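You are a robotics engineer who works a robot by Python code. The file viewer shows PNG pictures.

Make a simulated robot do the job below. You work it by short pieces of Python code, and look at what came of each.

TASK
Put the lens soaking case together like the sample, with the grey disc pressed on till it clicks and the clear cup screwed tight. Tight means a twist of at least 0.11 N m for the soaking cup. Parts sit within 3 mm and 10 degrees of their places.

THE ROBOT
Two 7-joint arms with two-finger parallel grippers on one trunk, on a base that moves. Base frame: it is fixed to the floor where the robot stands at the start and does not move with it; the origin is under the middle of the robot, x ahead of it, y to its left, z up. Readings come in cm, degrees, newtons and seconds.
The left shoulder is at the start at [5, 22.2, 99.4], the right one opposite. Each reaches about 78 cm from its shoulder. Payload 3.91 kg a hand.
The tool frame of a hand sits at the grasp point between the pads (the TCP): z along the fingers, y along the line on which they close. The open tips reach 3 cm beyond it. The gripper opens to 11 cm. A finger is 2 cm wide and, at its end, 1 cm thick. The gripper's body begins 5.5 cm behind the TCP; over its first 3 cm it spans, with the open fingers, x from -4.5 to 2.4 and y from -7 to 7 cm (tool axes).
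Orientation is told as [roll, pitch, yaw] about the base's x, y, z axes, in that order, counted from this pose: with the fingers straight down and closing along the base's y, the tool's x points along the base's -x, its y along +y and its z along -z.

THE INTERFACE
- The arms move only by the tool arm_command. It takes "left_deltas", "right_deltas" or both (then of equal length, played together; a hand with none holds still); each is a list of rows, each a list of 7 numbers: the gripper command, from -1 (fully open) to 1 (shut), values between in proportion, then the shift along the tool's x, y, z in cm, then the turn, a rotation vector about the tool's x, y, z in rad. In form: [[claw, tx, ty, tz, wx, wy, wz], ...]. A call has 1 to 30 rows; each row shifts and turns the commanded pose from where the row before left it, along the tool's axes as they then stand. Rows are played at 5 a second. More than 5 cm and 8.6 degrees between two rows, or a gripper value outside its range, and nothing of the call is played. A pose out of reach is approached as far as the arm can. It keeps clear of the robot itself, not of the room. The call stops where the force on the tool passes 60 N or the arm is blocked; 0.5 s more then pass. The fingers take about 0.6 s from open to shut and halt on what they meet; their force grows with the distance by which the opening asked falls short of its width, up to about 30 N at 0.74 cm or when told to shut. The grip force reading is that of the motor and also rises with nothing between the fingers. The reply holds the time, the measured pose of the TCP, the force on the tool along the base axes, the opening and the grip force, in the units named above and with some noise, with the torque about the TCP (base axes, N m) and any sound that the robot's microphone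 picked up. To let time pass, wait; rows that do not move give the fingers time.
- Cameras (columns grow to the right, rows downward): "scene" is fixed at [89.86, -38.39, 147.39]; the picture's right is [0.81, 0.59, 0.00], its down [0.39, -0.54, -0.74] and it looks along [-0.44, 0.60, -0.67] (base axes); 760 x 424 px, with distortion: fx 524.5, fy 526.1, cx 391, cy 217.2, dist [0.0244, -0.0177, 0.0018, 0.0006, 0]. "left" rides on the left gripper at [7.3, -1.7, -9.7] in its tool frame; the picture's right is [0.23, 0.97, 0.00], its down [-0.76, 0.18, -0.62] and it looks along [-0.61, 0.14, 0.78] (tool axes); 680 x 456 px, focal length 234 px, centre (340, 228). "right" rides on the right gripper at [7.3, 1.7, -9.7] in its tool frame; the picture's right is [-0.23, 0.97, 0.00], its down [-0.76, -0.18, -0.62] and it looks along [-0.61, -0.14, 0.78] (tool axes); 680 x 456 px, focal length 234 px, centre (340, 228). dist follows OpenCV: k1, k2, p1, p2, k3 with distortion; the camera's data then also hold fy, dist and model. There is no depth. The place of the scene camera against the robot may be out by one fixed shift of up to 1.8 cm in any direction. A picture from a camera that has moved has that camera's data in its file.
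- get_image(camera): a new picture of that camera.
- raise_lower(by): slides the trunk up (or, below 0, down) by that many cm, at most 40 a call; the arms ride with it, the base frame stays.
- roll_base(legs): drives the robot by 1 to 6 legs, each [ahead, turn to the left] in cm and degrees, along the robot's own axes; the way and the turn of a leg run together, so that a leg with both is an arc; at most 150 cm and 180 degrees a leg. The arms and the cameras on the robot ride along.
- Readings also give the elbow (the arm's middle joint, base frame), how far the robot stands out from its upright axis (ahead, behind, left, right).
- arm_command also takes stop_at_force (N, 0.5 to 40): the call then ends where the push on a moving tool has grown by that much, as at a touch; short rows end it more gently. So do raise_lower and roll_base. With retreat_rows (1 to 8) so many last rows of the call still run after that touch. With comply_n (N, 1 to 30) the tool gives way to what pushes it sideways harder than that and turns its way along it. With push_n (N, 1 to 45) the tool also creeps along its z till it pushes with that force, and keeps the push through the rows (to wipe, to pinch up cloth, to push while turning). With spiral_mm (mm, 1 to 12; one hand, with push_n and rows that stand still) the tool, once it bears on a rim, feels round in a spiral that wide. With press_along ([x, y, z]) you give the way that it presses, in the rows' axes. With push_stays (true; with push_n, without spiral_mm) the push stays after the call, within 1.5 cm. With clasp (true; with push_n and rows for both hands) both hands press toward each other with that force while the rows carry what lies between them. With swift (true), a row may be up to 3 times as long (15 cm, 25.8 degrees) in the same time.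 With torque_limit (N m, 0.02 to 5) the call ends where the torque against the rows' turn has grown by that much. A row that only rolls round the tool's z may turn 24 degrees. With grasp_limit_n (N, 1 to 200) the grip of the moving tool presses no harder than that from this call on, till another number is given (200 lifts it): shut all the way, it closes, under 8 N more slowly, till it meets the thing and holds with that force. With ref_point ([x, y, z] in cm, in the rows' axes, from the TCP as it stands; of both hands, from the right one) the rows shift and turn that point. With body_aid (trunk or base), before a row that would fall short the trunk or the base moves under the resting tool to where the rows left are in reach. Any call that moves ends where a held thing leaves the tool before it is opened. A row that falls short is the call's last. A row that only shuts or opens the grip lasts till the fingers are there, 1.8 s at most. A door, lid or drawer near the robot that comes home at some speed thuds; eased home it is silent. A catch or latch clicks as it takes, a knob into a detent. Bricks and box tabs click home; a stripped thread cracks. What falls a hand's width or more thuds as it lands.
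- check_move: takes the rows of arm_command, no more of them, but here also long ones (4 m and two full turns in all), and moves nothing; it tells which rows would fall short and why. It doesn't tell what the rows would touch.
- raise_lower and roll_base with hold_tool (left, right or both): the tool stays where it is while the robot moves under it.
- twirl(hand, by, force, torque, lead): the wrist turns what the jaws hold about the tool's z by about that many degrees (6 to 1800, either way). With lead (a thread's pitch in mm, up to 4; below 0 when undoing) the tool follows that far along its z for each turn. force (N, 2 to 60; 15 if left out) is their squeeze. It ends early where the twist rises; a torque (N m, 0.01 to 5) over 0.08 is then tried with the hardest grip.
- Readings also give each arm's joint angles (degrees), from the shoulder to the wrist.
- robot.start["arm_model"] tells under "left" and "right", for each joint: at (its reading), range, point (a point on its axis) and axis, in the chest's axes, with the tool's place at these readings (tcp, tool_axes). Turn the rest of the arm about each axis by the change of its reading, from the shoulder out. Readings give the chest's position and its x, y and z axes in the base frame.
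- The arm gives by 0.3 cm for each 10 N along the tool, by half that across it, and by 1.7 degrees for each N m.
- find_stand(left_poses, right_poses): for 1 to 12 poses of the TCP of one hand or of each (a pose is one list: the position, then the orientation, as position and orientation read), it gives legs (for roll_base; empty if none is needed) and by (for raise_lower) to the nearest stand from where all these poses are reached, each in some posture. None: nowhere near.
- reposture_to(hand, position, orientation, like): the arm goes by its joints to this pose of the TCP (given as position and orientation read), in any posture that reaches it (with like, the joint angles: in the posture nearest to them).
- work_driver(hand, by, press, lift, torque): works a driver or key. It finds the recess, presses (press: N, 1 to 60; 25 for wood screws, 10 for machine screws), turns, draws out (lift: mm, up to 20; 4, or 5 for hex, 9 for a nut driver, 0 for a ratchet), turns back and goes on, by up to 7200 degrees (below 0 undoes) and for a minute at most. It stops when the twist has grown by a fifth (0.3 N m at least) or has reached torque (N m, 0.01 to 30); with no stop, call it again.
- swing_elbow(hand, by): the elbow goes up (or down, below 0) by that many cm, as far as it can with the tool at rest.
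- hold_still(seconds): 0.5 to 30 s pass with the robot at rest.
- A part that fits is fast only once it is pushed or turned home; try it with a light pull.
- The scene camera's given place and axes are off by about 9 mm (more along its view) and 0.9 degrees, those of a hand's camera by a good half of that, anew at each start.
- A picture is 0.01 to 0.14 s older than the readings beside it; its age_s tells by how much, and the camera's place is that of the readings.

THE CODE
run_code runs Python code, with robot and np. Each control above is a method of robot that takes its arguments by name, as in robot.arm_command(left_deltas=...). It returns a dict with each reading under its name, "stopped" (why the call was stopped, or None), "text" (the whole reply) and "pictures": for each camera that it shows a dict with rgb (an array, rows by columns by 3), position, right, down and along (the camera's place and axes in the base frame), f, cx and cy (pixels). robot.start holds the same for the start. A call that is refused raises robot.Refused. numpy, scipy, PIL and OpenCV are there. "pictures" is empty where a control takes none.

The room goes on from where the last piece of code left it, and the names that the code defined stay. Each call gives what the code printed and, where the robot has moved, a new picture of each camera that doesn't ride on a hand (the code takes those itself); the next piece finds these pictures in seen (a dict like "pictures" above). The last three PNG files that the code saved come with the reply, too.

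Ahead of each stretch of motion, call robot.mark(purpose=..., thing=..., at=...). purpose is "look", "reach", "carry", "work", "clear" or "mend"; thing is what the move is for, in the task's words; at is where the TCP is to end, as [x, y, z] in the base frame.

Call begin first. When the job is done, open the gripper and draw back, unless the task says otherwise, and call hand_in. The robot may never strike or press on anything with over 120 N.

Request:
begin()

```text
The code runs in /workdir/runs/start0.
time: 0.0
left_position: [34.02, 21.71, 111.77]
left_orientation: [0.0, 0.0, 0.0]
left_wrist_force: [-0.1, 0.7, 0.6]
left_moment: [-0.01, 0.01, 0.02]
left_gripper_width: 11.02
left_finger_force: 0.0
left_joint angles: [-13.1, 143.4, 46.9, 94.4, -35.1, 102.0, -139.9]
left_elbow: [11.79, 38.82, 123.1]
right_position: [38.14, -12.92, 111.46]
right_orientation: [0.2, 0.0, 0.0]
right_wrist_force: [0.9, 0.0, 0.1]
right_moment: [-0.03, 0.01, -0.01]
right_gripper_width: 11.0
right_finger_force: 0.1
right_joint angles: [130.9, 29.4, -86.8, 83.4, -54.5, 115.2, -116.6]
right_elbow: [25.19, -34.9, 117.09]
trunk travel left (down, up): [-23.6, 24.6]
robot x, y, heading: [-0.27, 0.0, 0.1]
stands out: [42.8, 29.3, 46.3, 41.5]
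chest position: [0.0, 0.03, 99.44]
chest axes: [[1.0, 0.0, 0.0], [0.0, 1.0, 0.0], [0.0, 0.0, 1.0]]
at 0 s; pictures: scene
```

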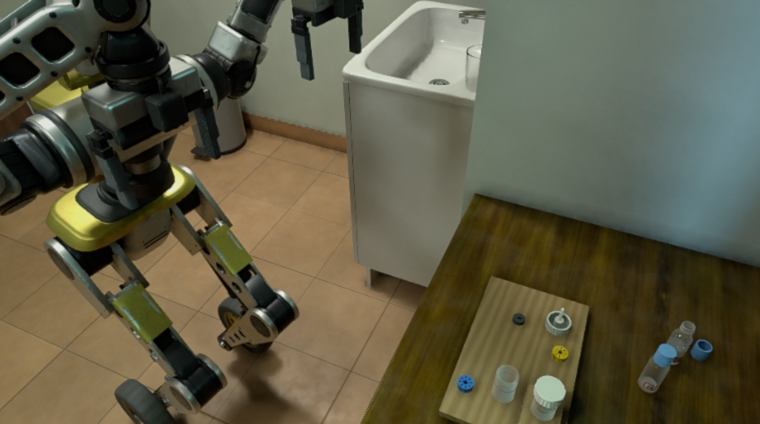

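```python
from PIL import Image
import cv2
print(robot.start.keys())
p=robot.get_image(camera="scene")
print(p.keys()); print(p['pictures']['scene'].keys())
s=p['pictures']['scene']
for k in s:
    if k!='rgb': print(k,s[k])
im=Image.fromarray(s['rgb']); im.crop((420,260,760,424)).resize((1360,656),Image.LANCZOS).save('sc.png')
for c in ['left','right']:
    q=robot.get_image(camera=c)['pictures'][c]
    Image.fromarray(q['rgb']).save(c+'.png')
    print({k:q[k] for k in q if k!='rgb'})
print(robot.start['arm_model'])
```

```text
dict_keys(['stopped', 'text', 'time', 'left_position', 'left_orientation', 'left_wrist_force', 'left_moment', 'left_gripper_width', 'left_finger_force', 'left_joint angles', 'left_elbow', 'right_position', 'right_orientation', 'right_wrist_force', 'right_moment', 'right_gripper_width', 'right_finger_force', 'right_joint angles', 'right_elbow', 'trunk travel left (down, up)', 'robot x, y, heading', 'stands out', 'chest position', 'chest axes', 'pictures', 'arm_model'])
dict_keys(['stopped', 'text', 'taken', 'pictures'])
dict_keys(['position', 'right', 'down', 'along', 'f', 'cx', 'cy', 'fy', 'dist', 'model', 'age_s', 'rgb'])
position [ 89.86 -38.39 147.39]
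right [0.8088 0.5881 0.    ]
down [ 0.3923 -0.5396 -0.745 ]
along [-0.4381  0.6025 -0.6671]
f 524.5
cx 391.0
cy 217.2
fy 526.1
dist [ 0.0244 -0.0177  0.0018  0.0006  0.    ]
model radial
age_s 0.038
{'position': array([ 26.68,  20.07, 121.63]), 'right': array([-0.2263,  0.974 , -0.0018]), 'down': array([0.7616, 0.1781, 0.6232]), 'along': array([ 0.6073,  0.1396, -0.782 ]), 'f': 234.4, 'cx': 340.0, 'cy': 228.0, 'age_s': 0.023}
{'position': array([ 30.99, -11.33, 121.28]), 'right': array([0.2315, 0.9728, 0.0014]), 'down': array([ 0.7617, -0.1822,  0.6218]), 'along': array([ 0.6051, -0.1429, -0.7832]), 'f': 234.4, 'cx': 340.0, 'cy': 228.0, 'age_s': 0.036}
{'left': {'at': [-13.13, 143.41, 46.88, 94.36, -35.1, 102.01, -139.91], 'range': [[-66.0, 170.0], [-23.0, 147.0], [-147.0, 147.0], [2.0, 144.0], [-164.0, 164.0], [-115.0, 115.0], [-172.0, 172.0]], 'point': [[5.0, 15.78, 0.0], [5.0, 22.22, 0.0], [6.63, 27.55, 6.98], [11.96, 38.79, 23.81], [19.34, 34.08, 27.33], [33.99, 21.75, 31.4], [33.99, 21.75, 25.9]], 'axis': [[0.0, -1.0, 0.0], [0.9738, 0.0, -0.2272], [-0.1824, -0.596, -0.782], [0.6183, 0.5488, -0.5626], [-0.7484, 0.6298, -0.2081], [0.6439, 0.7651, -0.0002], [0.0001, 0.0001, 1.0]], 'slides': [False, False, False, False, False, False, False], 'tcp': [33.99, 21.75, 12.4], 'tool_axes': [[-1.0, -0.0001, 0.0001], [-0.0001, 1.0, -0.0001], [-0.0001, -0.0001, -1.0]]}, 'right': {'at': [130.87, 29.41, -86.76, 83.44, -54.48, 115.16, -116.56], 'range': [[-66.0, 170.0], [-23.0, 147.0], [-147.0, 147.0], [2.0, 144.0], [-164.0, 164.0], [-115.0, 115.0], [-172.0, 172.0]], 'point': [[5.0, -15.78, 0.0], [5.0, -22.22, 0.0], [10.88, -26.61, 5.09], [25.27, -35.1, 17.69], [30.25, -28.83, 22.67], [38.22, -13.01, 31.02], [38.22, -13.0, 25.52]], 'axis': [[0.0, -1.0, 0.0], [0.6543, 0.0, -0.7562],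 [0.6587, -0.4911, 0.57], [-0.6743, -0.0492, 0.7368], [0.4069, 0.8079, 0.4263], [-0.8933, 0.4494, 0.001], [-0.0003, 0.0016, -1.0]], 'slides': [False, False, False, False, False, False, False], 'tcp': [38.22, -12.98, 12.02], 'tool_axes': [[-1.0, 0.0026, 0.0003], [0.0026, 1.0, 0.0016], [-0.0003, 0.0016, -1.0]]}}
at 0 s; pictures: sc.png, left.png, right.png
```

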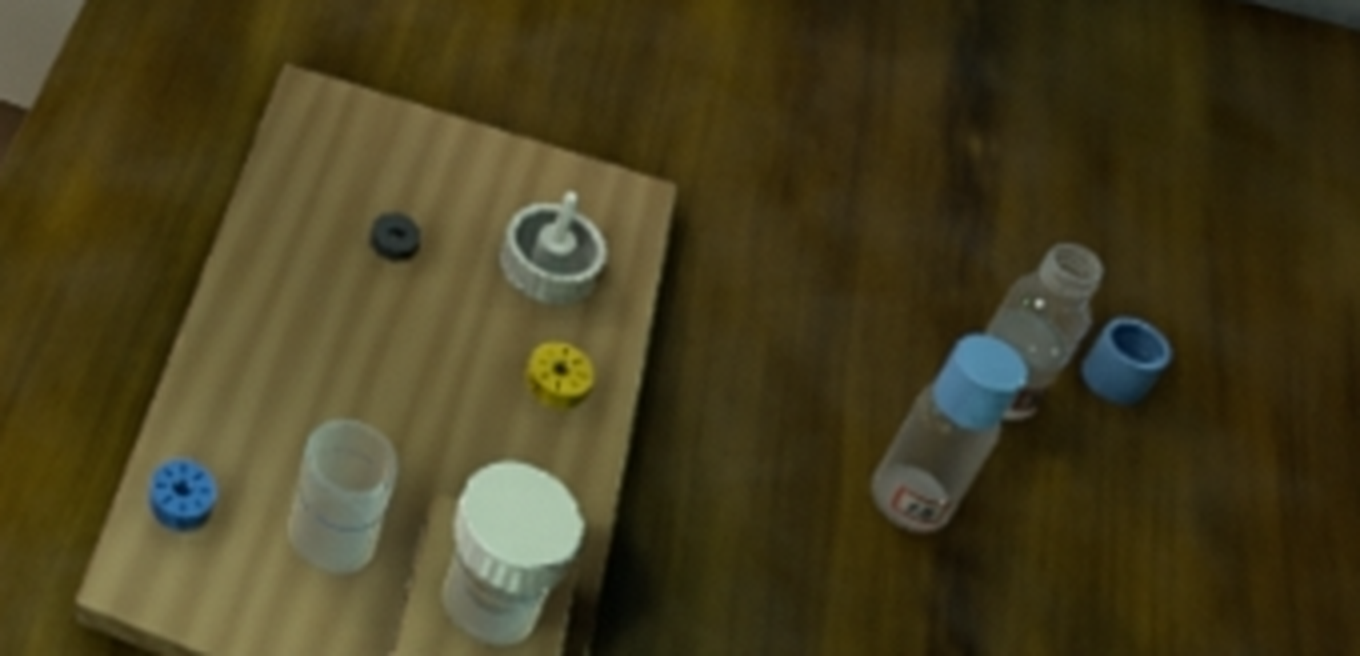

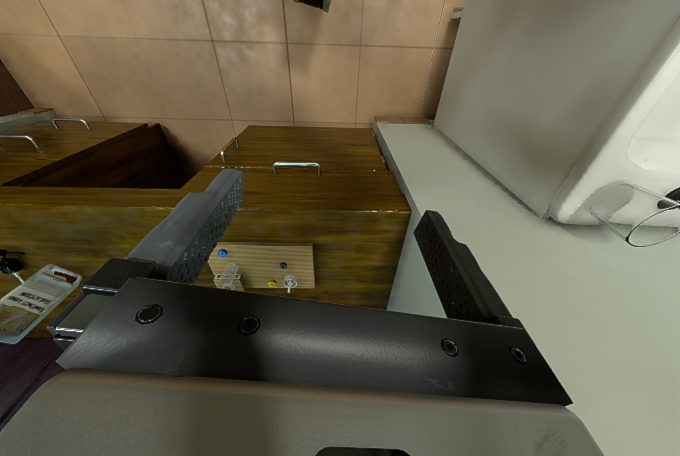

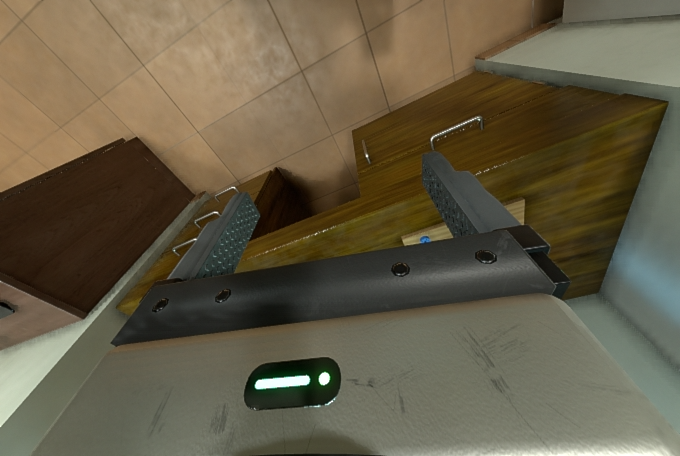

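```python
def grab(c,n=8):
    ims=[];q=None
    for i in range(n):
        q=robot.get_image(camera=c)['pictures'][c]; ims.append(q['rgb'].astype(float))
    q=dict(q); q['rgb']=np.clip(np.mean(ims,0),0,255).astype(np.uint8); return q
def ray(q,u,v):
    if 'dist' in q and q['dist'] is not None:
        K=np.array([[q['f'],0,q['cx']],[0,q.get('fy',q['f']),q['cy']],[0,0,1]])
        x,y=cv2.undistortPoints(np.array([[[u,v]]],float),K,np.array(q['dist'],float))[0,0]
    else: x=(u-q['cx'])/q['f']; y=(v-q['cy'])/q['f']
    d=np.array(q['right'])*x+np.array(q['down'])*y+np.array(q['along'])
    return np.array(q['position'],float),d/np.linalg.norm(d)
def proj(q,P):
    P=np.atleast_2d(np.array(P,float))-np.array(q['position'])
    c=np.stack([P@np.array(q['right']),P@np.array(q['down']),P@np.array(q['along'])],1)
    if 'dist' in q and q['dist'] is not None:
        K=np.array([[q['f'],0,q['cx']],[0,q.get('fy',q['f']),q['cy']],[0,0,1]])
        return cv2.projectPoints(c,np.zeros(3),np.zeros(3),K,np.array(q['dist'],float))[0][:,0]
    return np.stack([c[:,0]/c[:,2]*q['f']+q['cx'],c[:,1]/c[:,2]*q['f']+q['cy']],1)
def onz(q,u,v,z):
    o,d=ray(q,u,v); return o+d*(z-o[2])/d[2]
def tri(*obs):
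    A=np.zeros((3,3));b=np.zeros(3);rs=[]
    for q,u,v in obs:
        o,d=ray(q,u,v);M=np.eye(3)-np.outer(d,d);A+=M;b+=M@o;rs.append((M,o))
    P=np.linalg.solve(A,b); return P,[round(float(np.linalg.norm(M@(P-o))),2) for M,o in rs]
def crop(q,box,k,name,gain=1.0):
    a=np.clip(q['rgb'].astype(float)*gain,0,255).astype(np.uint8)
    Image.fromarray(a).crop(box).resize(((box[2]-box[0])*k,(box[3]-box[1])*k),Image.BICUBIC).save(name)
S0=grab('scene',16);L0=grab('left',16);R0=grab('right')
crop(S0,(480,344,600,424),12,'a.png',1.3)
crop(L0,(200,230,330,310),10,'b.png',1.3)
crop(S0,(480,290,600,370),12,'c.png',1.3)
```

```text
at 0 s; pictures: a.png, b.png, c.png
```

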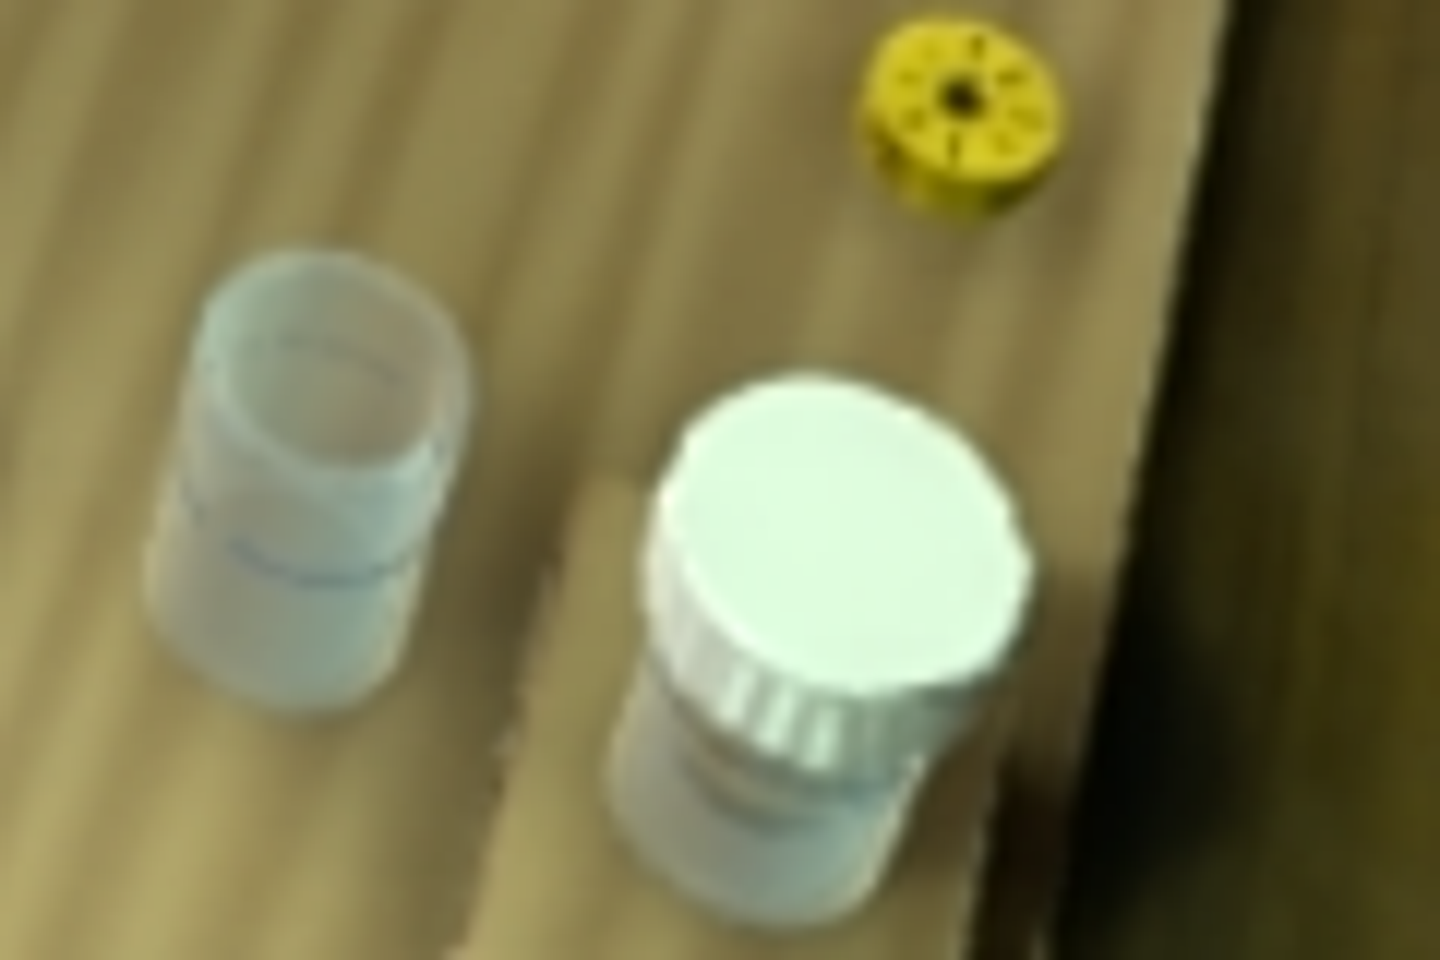

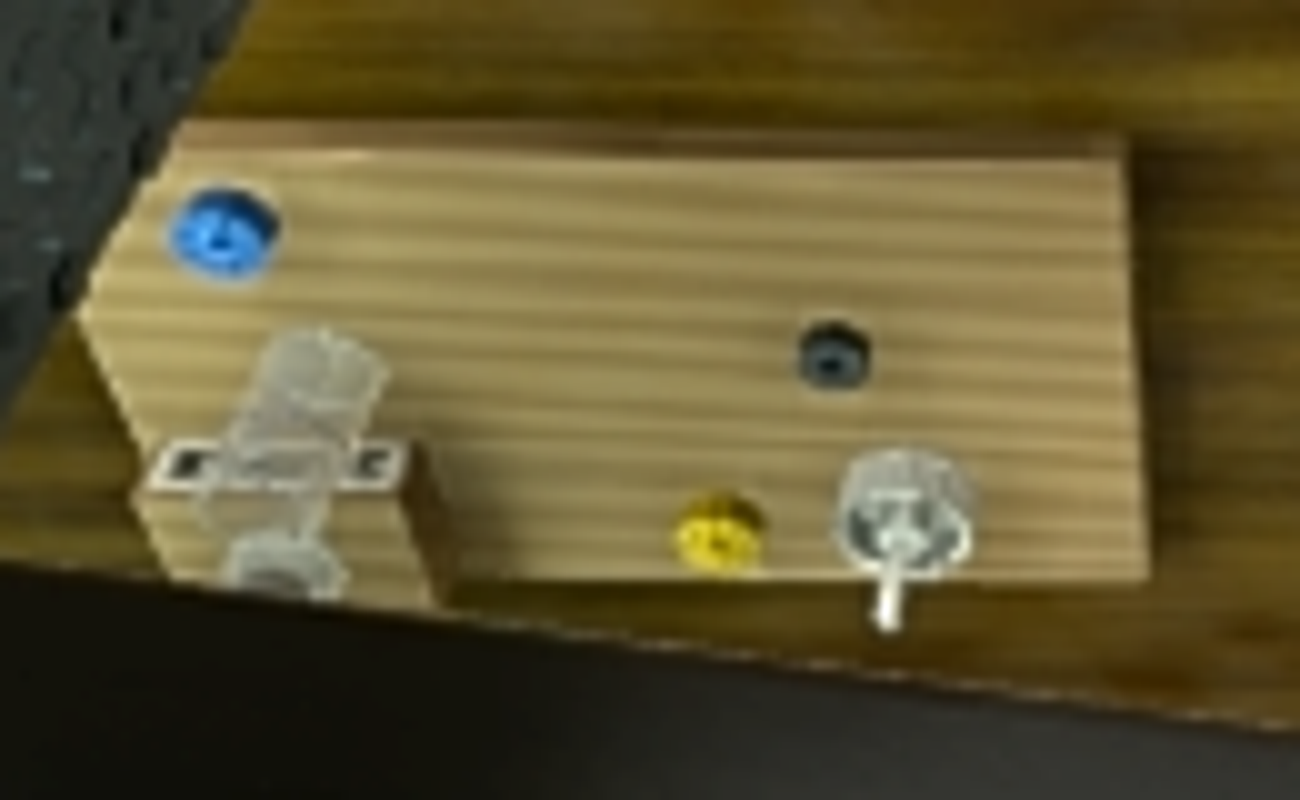

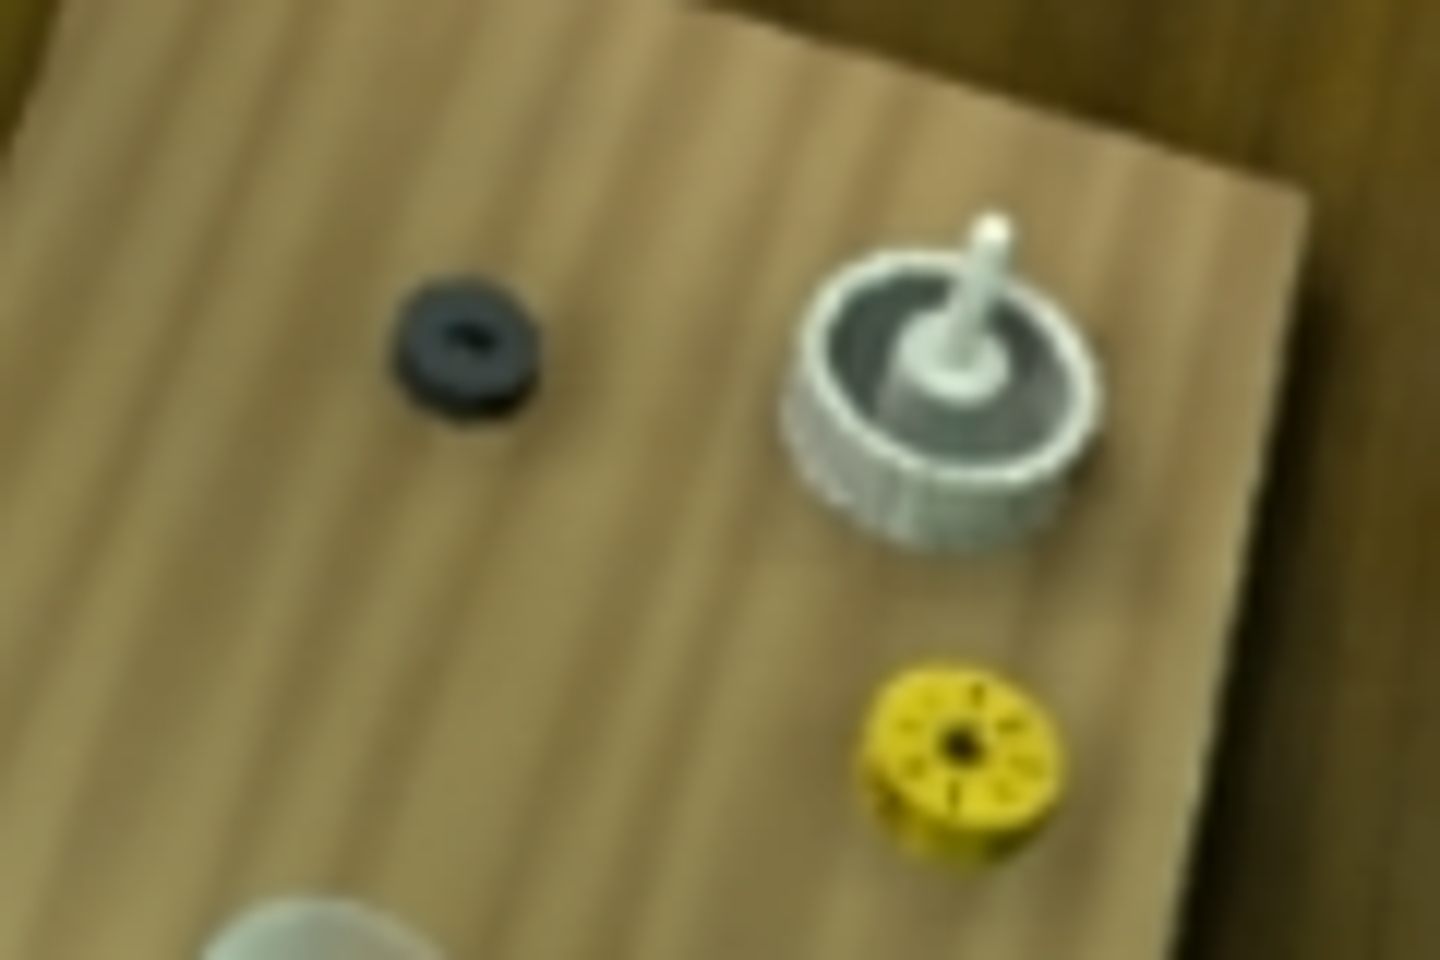

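```python
pts={'blue':((465.6,381.8),(222.2,254.0)),'yellow':((560.0,352.0),(271.7,284.0)),'grey':((519.2,318.3),(283,266.4)),'stemtop':((562.7,309),(288.8,292.3)),
'corner_nl':((492.2,276.3),(312.8,245.7)),'corner_fl':((589,306),(314.9,288)),'boss':((559.5,320),(290.3,283.7))}
for k,(a,b) in pts.items():
    print(k,tri((S0,a[0]-.5,a[1]-.5),(L0,b[0]-.5,b[1]-.5)))
crop(R0,(390,180,540,260),8,'a.png',1.3)
crop(S0,(420,344,540,424),12,'b.png',1.3)
print('table corner',tri((S0,475.5,194),(L0,411,210)), tri((S0,475.5,194),(R0,667,101)),tri((L0,411,210),(R0,667,101)))
```

```text
blue (array([74.43459417,  0.54403157, 79.46335458]), [0.22, 0.22])
yellow (array([83.46874393, 13.24017435, 79.58084305]), [0.12, 0.12])
grey (array([75.74628816, 15.71178676, 79.18111941]), [0.06, 0.06])
stemtop (array([81.17854276, 18.34839886, 83.00883748]), [0.05, 0.05])
corner_nl (array([67.6643012 , 22.30801031, 77.91444916]), [0.01, 0.01])
corner_fl (array([83.80221002, 25.48430711, 78.45010571]), [0.02, 0.02])
boss (array([81.20671403, 18.33644183, 80.2187084 ]), [0.05, 0.05])
table corner (array([53.1334876 , 43.21604201, 75.74183291]), [0.12, 0.12]) (array([52.62412354, 43.98973166, 74.54185934]), [0.29, 0.29]) (array([52.94345136, 43.43359856, 75.04241824]), [0.6, 0.6])
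at 0 s; pictures: a.png, b.png
```

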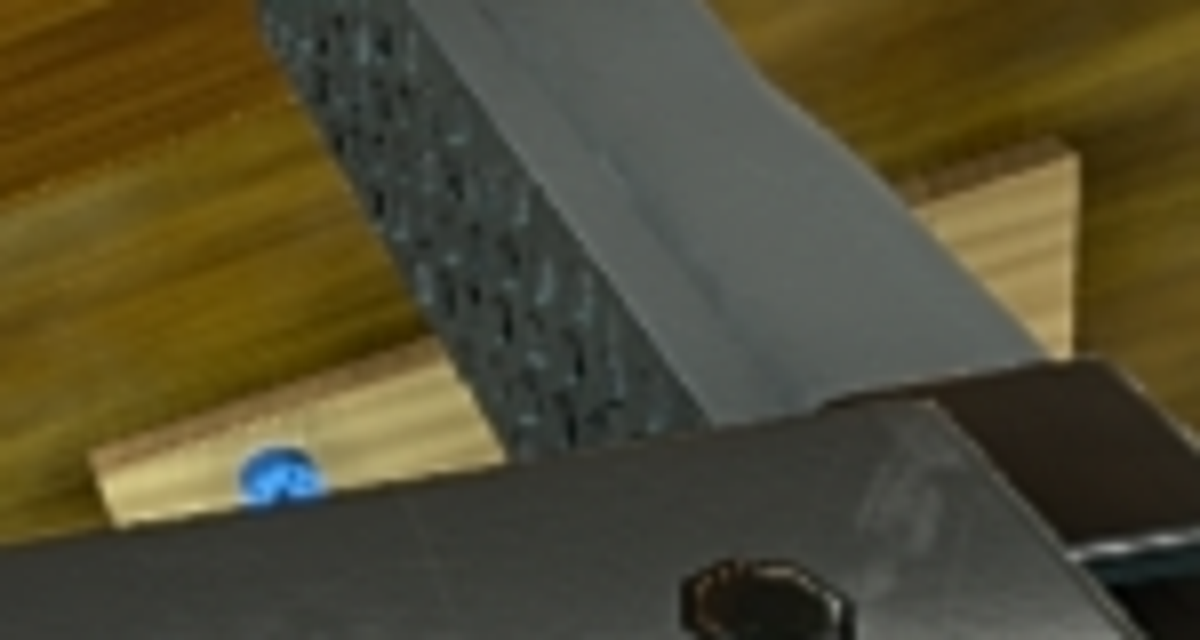

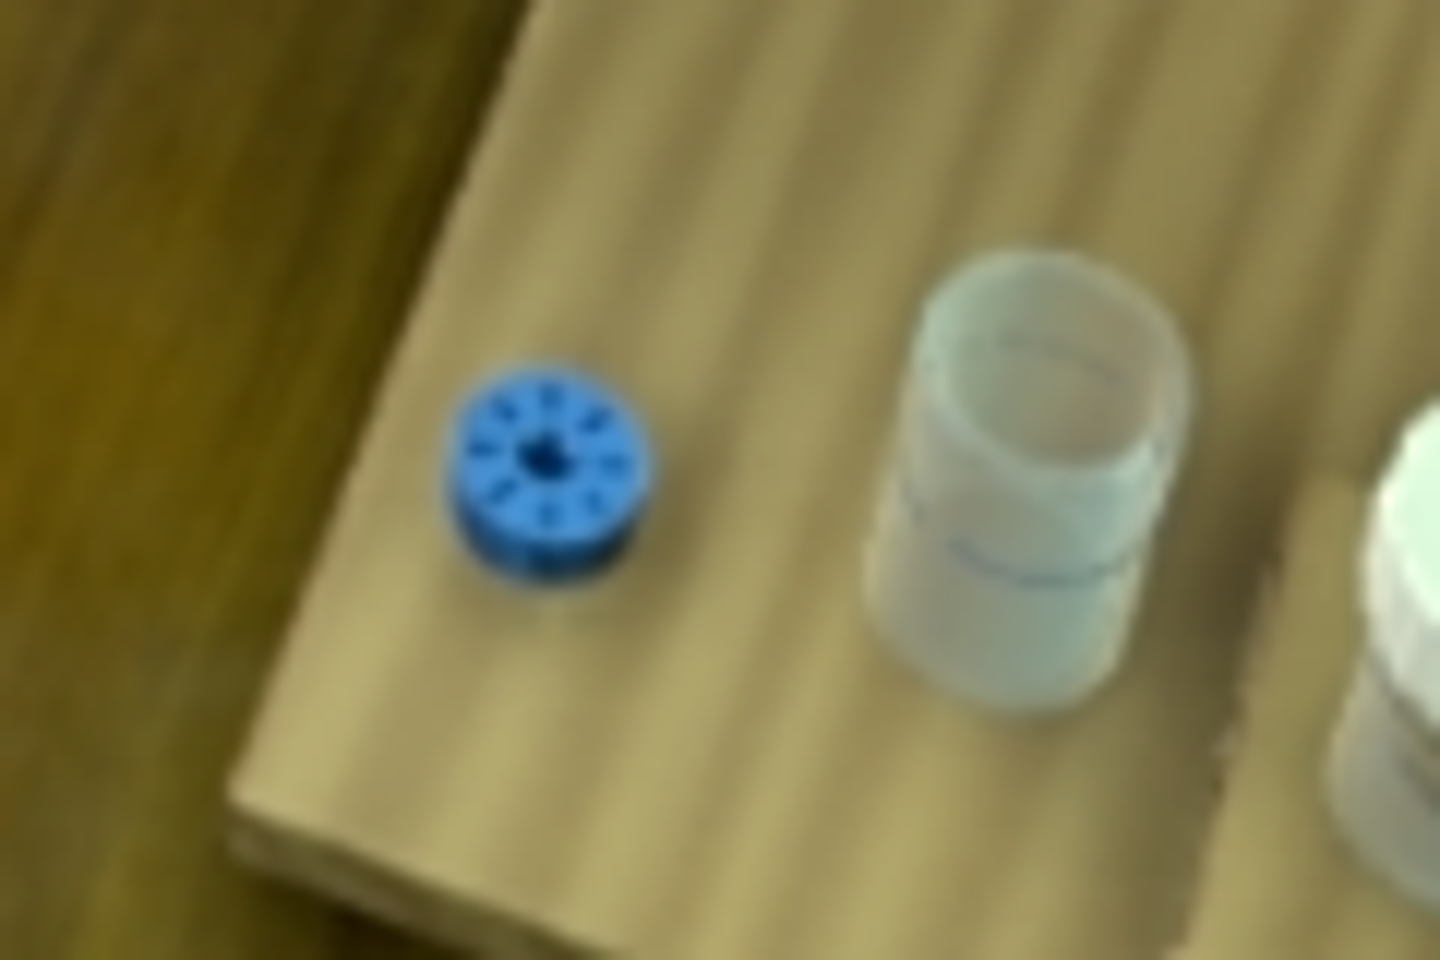

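```python
np.set_printoptions(precision=2,suppress=True)
print('edge',onz(S0,475.5,194,75.7),onz(S0,362,423,75.7))
print('wall along table',onz(S0,759,267,75.7))
print('L edge',onz(L0,411,210,75.5),onz(L0,5,205,75.5))
print('handle',tri((L0,319,164),(R0,481,117)),tri((L0,275,163),(R0,432,138)))
print('floor cabinet',onz(L0,372,128,0),onz(L0,248,126,0),onz(L0,160,123,0),'wall foot',onz(L0,374,117,0),onz(L0,432,119,0))
for y in (14,18,22):
    o,d=ray(S0,298,312); print('lknee',o+d*(y-o[1])/d[1])
    o,d=ray(S0,226,378); print('rknee',o+d*(-y-o[1])/d[1])
print('knee tri',tri((S0,296,310),(L0,326,10)))
print('board',[onz(S0,*p,78.3) for p in [(492,276),(589,306),(439,410)]])
print('cup base',onz(S0,503.5,393.5,78.3),'cup top',tri((S0,507.3,374),(L0,226.5,279.5)))
print('sink corner',tri((S0,343,70),(L0,550,220)))
print(robot.find_stand(right_poses=[[81.2,18.3,83,0,0,20],[83.5,13.2,81,0,0,20],[74.4,.5,81,0,0,20]],left_poses=[[79.5,3.5,90,0,0,0]])['text'])
print(robot.find_stand(left_poses=[[81.2,18.3,83,0,0,11],[83.5,13.2,81,0,0,11],[74.4,.5,81,0,0,11]],right_poses=[[79.5,3.5,90,0,0,0]])['text'])
print(robot.check_move(left_deltas=[[-1,-10,-10,25,0,0,0]]))
```

```text
edge [53.1 43.1 75.7] [ 65.13 -11.41  75.7 ]
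wall along table [105.5   55.19  75.7 ]
L edge [53.36 43.45 75.5 ] [ 73.66 -49.62  75.5 ]
handle (array([54.36, 20.23, 57.41]), [0.58, 0.58]) (array([56.67,  8.01, 57.89]), [0.6, 0.6])
floor cabinet [55.86 42.88  0.  ] [ 68.83 -16.93   0.  ] [ 77.17 -58.91   0.  ] wall foot [50.82 42.26 -0.  ] [45.32 69.86  0.  ]
lknee [23.2  14.   42.85]
rknee [ 34.98 -14.    61.71]
lknee [18.11 18.   34.87]
rknee [ 43.98 -18.    75.76]
lknee [13.02 22.   26.88]
rknee [ 52.98 -22.    89.81]
knee tri (array([21.44, 15.02, 41.28]), [0.11, 0.11])
board [array([67.85, 21.97, 78.3 ]), array([83.89, 25.54, 78.3 ]), array([73.56, -4.58, 78.3 ])]
cup base [79.68  2.99 78.3 ] cup top (array([79.44,  2.74, 83.31]), [0.16, 0.16])
sink corner (array([ 31.28,  30.67, 107.43]), [4.48, 4.48])
legs: None
by: None
legs: [[30.0, 0.0]]
by: 10.0
{'stopped': None, 'text': 'left hand would fall short: row 1 (row 1: joint 1, 2 at its end (1 is at the shoulder); short by 0.5 cm and 0.0 degrees; another posture of the arm reaches the last pose; with body_aid the robot looks for a place from which the rows are in reach)', 'left hand would fall short': 'row 1 (row 1: joint 1, 2 at its end (1 is at the shoulder); short by 0.5 cm and 0.0 degrees; another posture of the arm reaches the last pose; with body_aid the robot looks for a place from which the rows are in reach)', 'pictures': {}}
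at 0 s; pictures: scene
```

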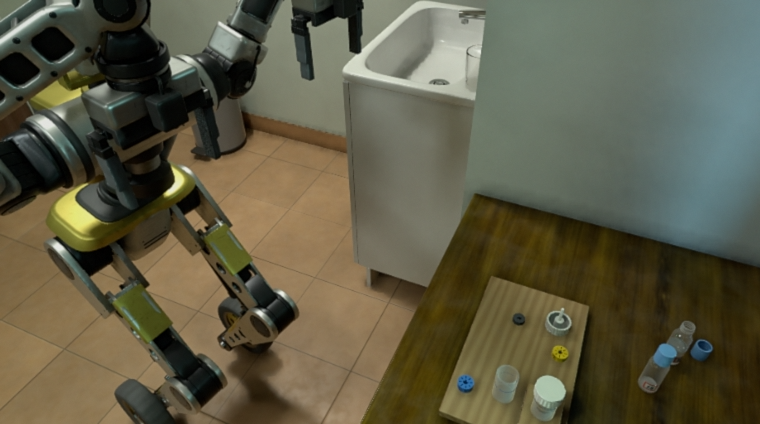

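```python
from scipy.spatial.transform import Rotation as Rot
from scipy.optimize import least_squares
AM=robot.start['arm_model']
RD=np.diag([-1.,1,-1])
def Rori(o): return Rot.from_euler('xyz',o,degrees=True).as_matrix()@RD
def oriR(R): return Rot.from_matrix(R@RD).as_euler('xyz',degrees=True)
def fk(h,q):
    m=AM[h];R=np.eye(3);t=np.zeros(3);pts=[]
    for i in range(7):
        p=np.array(m['point'][i]);a=np.array(m['axis'][i]);a=a/np.linalg.norm(a)
        pts.append(R@p+t)
        Ri=Rot.from_rotvec(a*np.radians(q[i]-m['at'][i])).as_matrix()
        t=R@(p-Ri@p)+t;R=R@Ri
    return R@np.array(m['tcp'])+t,R@np.array(m['tool_axes']).T,pts
def ik(h,P,R,chest,q0,w=0.003):
    cp,hd=chest;C=Rot.from_euler('z',hd,degrees=True).as_matrix()
    Pc=C.T@(np.array(P)-cp);Rc=C.T@R;rg=np.array(AM[h]['range'])
    q0=np.clip(q0,rg[:,0]+1,rg[:,1]-1)
    def f(q):
        p,r,_=fk(h,q);return np.r_[p-Pc,20*Rot.from_matrix(r@Rc.T).as_rotvec(),w*(q-q0)]
    s=least_squares(f,q0,bounds=(rg[:,0],rg[:,1]))
    return s.x,np.linalg.norm(s.fun[:6]),C@fk(h,s.x)[2][3]+cp
print('sink',onz(S0,343,70,85),onz(S0,370,287,0))
ch=(np.array([32,-5.5,109.4]),10)
rng=np.random.default_rng(0)
for i in range(14):
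    q0=np.array([rng.uniform(20,90),rng.uniform(10,50),rng.uniform(-90,90),70,rng.uniform(-150,150),rng.uniform(-100,100),rng.uniform(-150,150)])
    q,e,el=ik('left',[70,10,100],Rori([0,0,0]),ch,q0)
    if e<.2: print(q.round(),round(e,2),el)
```

```text
sink [ 5.29 56.77 85.  ] [ 9.32 59.27  0.  ]
[ 113.   30. -100.  105.  110.  -87.   62.] 0.0 [ 55.    34.66 119.69]
[  84.   27.  -65.  105.   91. -113.   67.] 0.0 [ 57.95  33.6  107.54]
[  83.   26.  -63.  105.  -90.  115. -113.] 0.01 [ 58.08  33.31 106.83]
[  83.   26.  -63.  105.   90. -115.   67.] 0.01 [ 58.08  33.31 106.83]
[  83.   26.  -64.  105.   90. -114.   67.] 0.0 [ 58.02  33.44 107.16]
at 0 s; pictures: none, as the robot has not moved
```

```python
from scipy.spatial.transform import Slerp
def Rzx(z,x):
    z=np.array(z,float);z/=np.linalg.norm(z);x=np.array(x,float);x-=z*(x@z);x/=np.linalg.norm(x);return np.stack([x,np.cross(z,x),z],1)
def Rside(head,tilt):
    h=np.radians(head);t=np.radians(tilt);return Rzx([np.cos(h)*np.sin(t),np.sin(h)*np.sin(t),-np.cos(t)],[0,0,1])
def sim(h,q,way,ch,n=8):
    rg=np.array(AM[h]['range']);mid=rg.mean(1);hw=(rg[:,1]-rg[:,0])/2
    for (n0,P0,Ra),(n1,P1,Rb) in zip(way[:-1],way[1:]):
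        sl=Slerp([0,1],Rot.from_matrix([Ra,Rb]));em=0;ym=-99
        for t in np.linspace(0,1,n+1)[1:]:
            q,e,el=ik(h,np.array(P0)*(1-t)+np.array(P1)*t,sl(t).as_matrix(),ch,q-25*((q-mid)/hw)**5);em=max(em,e);ym=max(ym,el[1])
        print(n1,q.round(),round(em,2),el,round(ym))
ch=(np.array([35.5,-5,115.4]),10)
for yaw in (0,):
  D=Rori([0,0,yaw])
  way=[('s',[72,8,100],D),('blue',[74.4,.5,81.3],D),('stemh',[81,18,88],D),('stem',[81,18,83],D),('yel',[83.5,13,81.3],D),('up',[80,17,88],D),('hand',[68,6,98],Rside(-80,90)),('pre',[68,10,90],Rside(-30,80)),('cup',[77.5,3.5,82],Rside(-10,78)),('hold',[74,8,82],Rside(-30,78))]
  for q0 in ([70,26,-63,100,-90,110,-113],[70,26,-63,100,90,-110,67]):
    q,e,el=ik('left',way[0][1],D,ch,np.array(q0,float));print('--',yaw,q.round(),e,el);sim('left',q,way,ch)
D=Rori([0,0,10])
way=[('s',[75.3,-11.1,127.5],D),('hand',[67,-3,98],Rori([90,0,10])),('over',[75,6,94],Rori([0,0,60])),('in',[75,6,86],Rori([0,0,100])),('in',[75,6,86],Rori([0,0,0]))]
sim('right',np.array(AM['right']['at']),way,ch)
```

```text
-- 0 [  75.   24.  -66.  110.  -98.  111. -109.] 0.0004543883668080161 [ 61.43  32.83 108.75]
blue [  75.   11. -101.   90. -105.   76. -108.] 0.0 [ 64.01  26.43 107.56] 33
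stemh [  84.   33.  -98.   87.  -94.   79. -135.] 0.0 [ 59.59  36.52 112.63] 37
stem [  80.   31. -100.   83.  -97.   74. -136.] 0.0 [ 59.79  35.76 110.24] 36
yel [  77.   20.  -99.   73.  -98.   73. -135.] 0.0 [ 62.5   30.91 108.77] 35
up [  84.   33.  -98.   90.  -95.   79. -132.] 0.0 [ 59.54  36.58 112.61] 37
hand [  40.   59.  -67.  118.  -21.   35. -103.] 0.0 [ 43.62  43.84 102.78] 44
pre [  -5.   53.  -45.  133.  -38.  -20. -110.] 0.0 [32.19 40.32 96.38] 44
cup [   7.   21.  -57.  105.  -52.  -40. -106.] 0.0 [39.4  27.69 87.42] 39
hold [ 10.  43. -58. 111. -53. -17. -94.] 0.0 [38.16 37.2  92.83] 37
-- 0 [  75.   24.  -66.  110.   82. -111.   71.] 0.0004546448804986426 [ 61.43  32.83 108.75]
blue [ 72.  12. -97.  90.  72. -80.  71.] 0.0 [ 63.5   26.59 106.1 ] 33
stemh [ 80.  33. -91.  87.  82. -83.  44.] 0.0 [ 59.23  36.58 110.76] 37
stem [ 74.  32. -92.  83.  78. -78.  43.] 0.0 [ 59.17  35.84 108.21] 37
yel [ 72.  21. -90.  73.  76. -79.  44.] 0.0 [ 61.78  30.98 106.49] 35
up [ 78.  33. -89.  90.  80. -85.  47.] 0.0 [ 59.03  36.62 109.98] 37
hand [ 28.  55. -53. 118. 146. -39.  88.] 0.0 [42.08 42.56 99.77] 43
pre [ 10.  60. -63. 133. 129.  28.  89.] 0.0 [36.06 42.82 99.24] 43
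cup [ 15.  25. -67. 105. 128.  47.  81.] 0.0 [42.44 30.05 88.87] 42
hold [ 15.  45. -65. 111. 123.  21.  95.] 0.0 [39.77 38.27 93.98] 38
hand [  18.   51.  -44.  123.  -48.   38. -172.] 0.01 [ 55.54 -46.5   96.87] -39
over [  83.    8.  -87.   89.  -97.   92. -149.] 0.0 [ 73.75 -22.83 112.04] -23
in [  99.    1. -121.   95.  -90.   59. -172.] 3.33 [ 73.19 -19.77 119.24] -20
in [  85.    6. -104.   86.  -94.   75.  -89.] 0.85 [ 73.67 -21.86 112.46] -21
at 0 s; pictures: none, as the robot has not moved
```

```python
def show(r,hs=('left','right')):
    global ST
    ST=r
    print(r['text'])
robot.mark(purpose='reach',thing='lens baskets on the board',at=[71,6,99])
r=robot.raise_lower(by=16)
q,e,el=ik('left',[38,7.3,99],Rori([0,0,-12]),(np.array([0,0,115.4]),0),np.array([75,24,-70,105,-95,105,-110.]));print(q,e,el)
r=robot.reposture_to(hand='left',position=[38,7.3,99],orientation=[0,0,-12],like=[float(x) for x in q]);show(r)
```

```text
[  76.73   27.43  -70.01  111.43  -96.26  106.96 -111.  ] 0.00023132246353182008 [ 31.72  34.26 109.81]
Traceback (most recent call last):
  File "code7", line 9, in <module>
    r=robot.reposture_to(hand='left',position=[38,7.3,99],orientation=[0,0,-12],like=[float(x) for x in q]);show(r)
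Refused: it found no way there; nothing moved
at 2 s; pictures: scene
```

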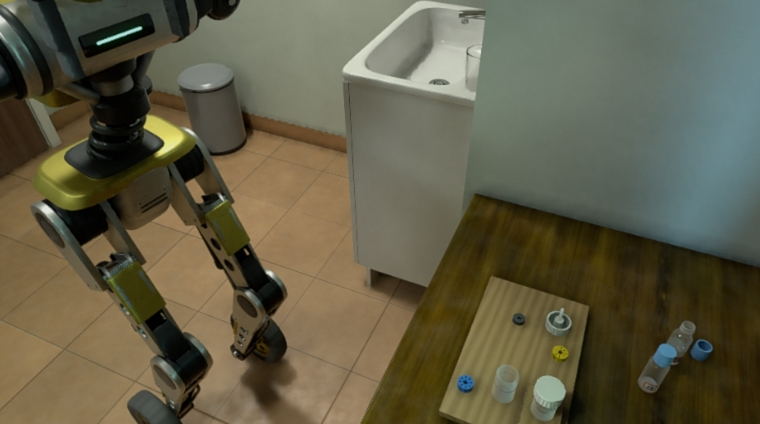

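```python
show(r)
qa=np.array(r['left_joint angles']);
for t in np.linspace(0,1,6):
    p,R_,pts=fk('left',qa+(q-qa)*t);print(p+[0,0,115.4],pts[3]+[0,0,115.4])
def pose(h,r=None):
    r=r or ST
    return np.array(r[h+'_position'],float),Rori(r[h+'_orientation'])
def claw(w): return float(np.clip(1-2*w/11.,-1,1))
def rows_from(poses,gs):
    out=[]
    for (P0,Ra),(P1,Rb),g in zip(poses[:-1],poses[1:],gs):
        out.append([float(g)]+[float(x) for x in Ra.T@(P1-P0)]+[float(x) for x in Rot.from_matrix(Ra.T@Rb).as_rotvec()])
    return out
def line(A,B,step=3.,ang=7.,n=None):
    (P0,Ra),(P1,Rb)=A,B;P0=np.array(P0,float);P1=np.array(P1,float)
    a=np.degrees(Rot.from_matrix(Ra.T@Rb).magnitude())
    n=n or max(1,int(np.ceil(max(np.linalg.norm(P1-P0)/step,a/ang))))
    sl=Slerp([0,1],Rot.from_matrix([Ra,Rb]))
    return [(P0+(P1-P0)*t,sl(t).as_matrix()) for t in np.linspace(0,1,n+1)]
for T in ([38,7.3,99],[38,14,99],[38,22,99],[42,18,101]):
    ps=line(pose('left'),(T,Rori([0,0,-12])))
    print(T,robot.check_move(left_deltas=rows_from(ps,[-1]*30))['text'])
sim('left',qa,[('s',*pose('left'))]+[(i,*p) for i,p in enumerate(line(pose('left'),([38,7.3,99],Rori([0,0,-12])),n=5)[1:])],(np.array([0,0,115.4]),0),3)
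```

```text
time: 2.3
left_position: [33.96, 21.74, 127.71]
left_orientation: [0.0, 0.0, 0.0]
left_wrist_force: [-0.4, -0.7, 0.1]
left_moment: [-0.01, -0.05, -0.01]
left_gripper_width: 11.02
left_finger_force: 0.1
left_joint angles: [-13.2, 143.3, 46.9, 94.7, -35.2, 101.8, -139.8]
left_elbow: [12.09, 38.8, 139.16]
right_position: [38.11, -12.95, 127.42]
right_orientation: [0.2, 0.0, 0.0]
right_wrist_force: [-0.1, -0.3, 0.1]
right_moment: [-0.04, 0.03, 0.01]
right_gripper_width: 11.0
right_finger_force: 0.0
right_joint angles: [130.7, 29.5, -86.7, 83.8, -54.5, 115.0, -116.4]
right_elbow: [25.36, -35.2, 133.18]
trunk travel left (down, up): [-39.6, 8.6]
robot x, y, heading: [-0.27, 0.0, 0.1]
stands out: [42.8, 29.3, 46.3, 41.5]
chest position: [-0.01, 0.03, 115.41]
chest axes: [[1.0, 0.0, 0.0002], [0.0, 1.0, 0.0], [-0.0002, 0.0, 1.0]]
[ 33.98  21.73 127.64] [ 11.98  38.84 139.17]
[ 32.66  37.26 123.47] [  5.53  47.56 131.13]
[ 32.72  41.8  112.3 ] [  5.45  51.77 119.5 ]
[ 36.31  34.36 102.56] [ 12.32  50.58 109.73]
[39.08 20.44 98.91] [ 22.83  44.3  106.19]
[38.   7.3 99. ] [ 31.72  34.26 109.81]
[38, 7.3, 99] left hand would fall short: row 10, 11 (row 10: joint 1, 2 at its end (1 is at the shoulder); short by 1.8 cm and 1.0 degrees; another posture of the arm reaches the last pose; with body_aid the robot looks for a place from which the rows are in reach)
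[38, 14, 99] every row is in reach
[38, 22, 99] every row is in reach
[42, 18, 101] every row is in reach
0 [ -22.  141.   54.  104.  -41.   94. -133.] 0.0 [ 15.17  39.73 137.31] 40
1 [ -31.  142.   57.  110.  -46.   86. -128.] 0.0 [ 18.51  39.24 135.84] 40
2 [ -40.  145.   59.  113.  -52.   78. -124.] 0.0 [ 22.17  37.75 134.21] 39
3 [ -58.  147.   70.  114.  -66.   78. -116.] 0.0 [ 27.32  36.86 128.72] 37
4 [ -66.  147.   69.  116.  -75.   71. -115.] 2.13 [ 29.03  36.87 125.31] 37
at 2 s; pictures: scene
```

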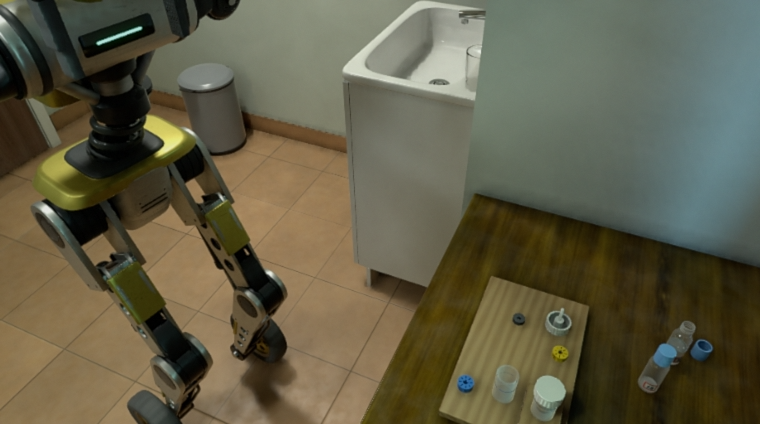

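```python
def dev(qa,qb):
    P=np.array([fk('left',qa+(qb-qa)*t)[0] for t in np.linspace(0,1,15)]);d=P[-1]-P[0];d/=np.linalg.norm(d)
    e=P-P[0];e-=np.outer(e@d,d);return np.linalg.norm(e,axis=1).max(),P[-1,2]-P[:,2].min()
for T in ([38,7.3,99],[38,14,99],[38,20,99],[38,26,99],[34,20,100],[34,26,104]):
  for q0 in ([75,24,-70,105,-95,105,-110.],[50,50,-50,110,-80,110,-125.],[100,50,-90,110,-70,90,-125.]):
    q,e,el=ik('left',T,Rori([0,0,-12]),(np.array([0,0,115.4]),0),np.array(q0));print(T,q.round(),round(e,2),el,np.round(dev(qa,q),1))
```

```text
[38, 7.3, 99] [  77.   27.  -70.  111.  -96.  107. -111.] 0.0 [ 31.72  34.26 109.81] [25.3  0.2]
[38, 7.3, 99] [  69.   24.  -61.  111. -102.  115. -112.] 0.0 [ 31.36  32.87 106.36] [26.1  1.1]
[38, 7.3, 99] [  99.   30.  -95.  111.  -83.   87. -111.] 0.0 [ 31.47  35.38 119.42] [23.3  0. ]
[38, 14, 99] [  75.   40.  -67.  117.  -95.  107. -118.] 0.0 [ 28.34  39.98 109.93] [23.5  0. ]
[38, 14, 99] [  66.   36.  -57.  117. -100.  115. -119.] 0.0 [ 28.26  38.51 106.26] [24.   0.4]
[38, 14, 99] [  99.   43.  -95.  117.  -84.   88. -119.] 0.0 [ 27.9   41.03 118.79] [22.4  0. ]
[38, 20, 99] [  73.   51.  -65.  119.  -93.  105. -127.] 0.0 [ 24.41  44.34 110.51] [21.7  0. ]
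[38, 20, 99] [  63.   47.  -52.  119.  -98.  114. -128.] 0.0 [ 24.61  42.96 106.73] [21.8  0.1]
[38, 20, 99] [  99.   54.  -95.  119.  -85.   89. -127.] 0.0 [ 23.87  45.17 118.12] [21.4  0. ]
[38, 26, 99] [  72.   62.  -64.  119.  -92.  103. -138.] 0.0 [ 20.07  47.68 111.55] [19.7  0. ]
[38, 26, 99] [  59.   58.  -48.  119.  -97.  111. -138.] 0.0 [ 20.49  46.56 107.8 ] [19.5  0. ]
[38, 26, 99] [  99.   64.  -95.  119.  -85.   91. -138.] 0.0 [ 19.54  48.19 117.43] [20.2  0. ]
[34, 20, 100] [  73.   55.  -63.  128.  -90.  106. -121.] 0.0 [ 23.13  45.48 110.9 ] [20.  0.]
[34, 20, 100] [  62.   50.  -49.  128.  -94.  115. -121.] 0.0 [ 23.51  44.04 106.94] [20.1  0. ]
[34, 20, 100] [ 100.   58.  -93.  128.  -83.   91. -122.] 0.0 [ 22.27  46.37 118.36] [20.  0.]
[34, 26, 104] [  77.   65.  -58.  126.  -83.  109. -132.] 0.0 [ 18.87  48.54 113.18] [17.5  0. ]
[34, 26, 104] [  67.   62.  -46.  126.  -85.  115. -131.] 0.0 [ 19.62  47.79 110.67] [17.2  0. ]
[34, 26, 104] [ 104.   69.  -89.  126.  -78.   98. -134.] 0.0 [ 17.38  49.18 118.55] [18.3  0. ]
at 2 s; pictures: none, as the robot has not moved
```

```python
q,e,el=ik('left',[34,23,103],Rori([0,0,-12]),(np.array([0,0,115.4]),0),np.array([75,24,-70,105,-95,105,-110.]));print(q,dev(qa,q))
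r=robot.reposture_to(hand='left',position=[34,23,103],orientation=[0,0,-12],like=[float(x) for x in q]);ST=r
ps=line(pose('left'),([38,7.3,99],Rori([0,0,-12])))
n=len(ps)-1
r=robot.arm_command(left_deltas=rows_from(ps,[claw(w) for w in np.linspace(11,7,n+1)[1:]]));show(r)
```

```text
[  75.86   59.68  -59.05  126.95  -84.38  109.16 -125.71] (np.float64(18.59031234113199), np.float64(0.0))
time: 7.5
left_position: [38.1, 7.38, 99.15]
left_orientation: [0.2, 0.1, -11.9]
left_wrist_force: [-0.3, 0.2, 0.4]
left_moment: [-0.01, 0.02, 0.0]
left_gripper_width: 6.96
left_finger_force: 0.1
left_joint angles: [85.4, 29.3, -79.4, 111.1, -90.8, 99.5, -110.5]
left_elbow: [31.77, 35.14, 113.53]
right_position: [38.23, -12.93, 127.46]
right_orientation: [0.2, 0.0, 0.0]
right_wrist_force: [-0.7, -0.2, 0.0]
right_moment: [0.02, 0.0, 0.02]
right_gripper_width: 11.0
right_finger_force: 0.1
right_joint angles: [131.0, 29.5, -86.9, 83.5, -54.4, 115.1, -116.6]
right_elbow: [25.05, -34.81, 132.72]
left joints allow a turn about the tool's z of: [60.0, -280.0]
trunk travel left (down, up): [-39.6, 8.6]
robot x, y, heading: [-0.27, 0.0, 0.1]
stands out: [42.8, 29.3, 41.2, 41.5]
chest position: [-0.03, -0.02, 115.4]
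chest axes: [[1.0, 0.0001, 0.0001], [-0.0001, 1.0, -0.0001], [-0.0001, 0.0001, 1.0]]
at 7 s; pictures: scene
```

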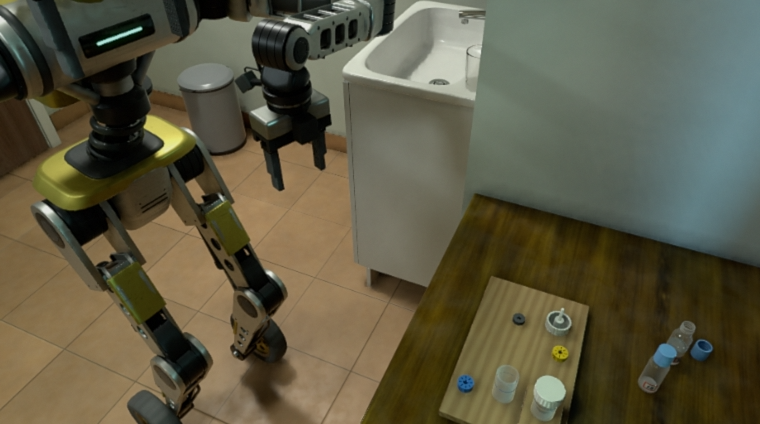

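```python
S1=grab('scene');S1['st']=ST;L1=grab('left');L1['st']=ST
crop(S1,(220,0,400,200),5,'a.png',1.6)
r=robot.roll_base(legs=[[10,-22],[17,0],[10,33]]);show(r)
L2=grab('left');L2['st']=ST;R2=grab('right');R2['st']=ST
crop(L2,(0,0,680,456),2,'b.png');crop(R2,(0,0,680,456),2,'c.png')
```

```text
time: 16.8
left_position: [68.47, -6.28, 99.07]
left_orientation: [0.2, 0.1, -18.6]
left_wrist_force: [-0.8, -0.1, 1.0]
left_moment: [-0.02, 0.02, -0.02]
left_gripper_width: 6.96
left_finger_force: 0.1
left_joint angles: [85.3, 29.4, -79.4, 111.2, -90.8, 99.4, -110.6]
left_elbow: [65.38, 21.94, 113.54]
right_position: [66.22, -26.48, 127.42]
right_orientation: [0.0, 0.0, -6.8]
right_wrist_force: [-0.2, 0.4, 0.3]
right_moment: [0.02, 0.01, 0.04]
right_gripper_width: 11.0
right_finger_force: 0.1
right_joint angles: [130.9, 29.4, -86.8, 83.5, -54.4, 115.1, -116.5]
right_elbow: [50.8, -46.79, 132.88]
trunk travel left (down, up): [-39.6, 8.6]
robot x, y, heading: [29.57, -9.14, -6.8]
stands out: [42.8, 29.3, 41.2, 41.5]
chest position: [29.68, -9.27, 115.42]
chest axes: [[0.9931, -0.1169, 0.0], [0.1169, 0.9931, 0.0], [0.0, 0.0, 1.0]]
stops so far: 1
stopped in leg 3: the robot was blocked (base on something outside, ahead, 0.37 m up); the commanded pose is now the measured one
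at 17 s; pictures: scene, a.png, b.png, c.png
```

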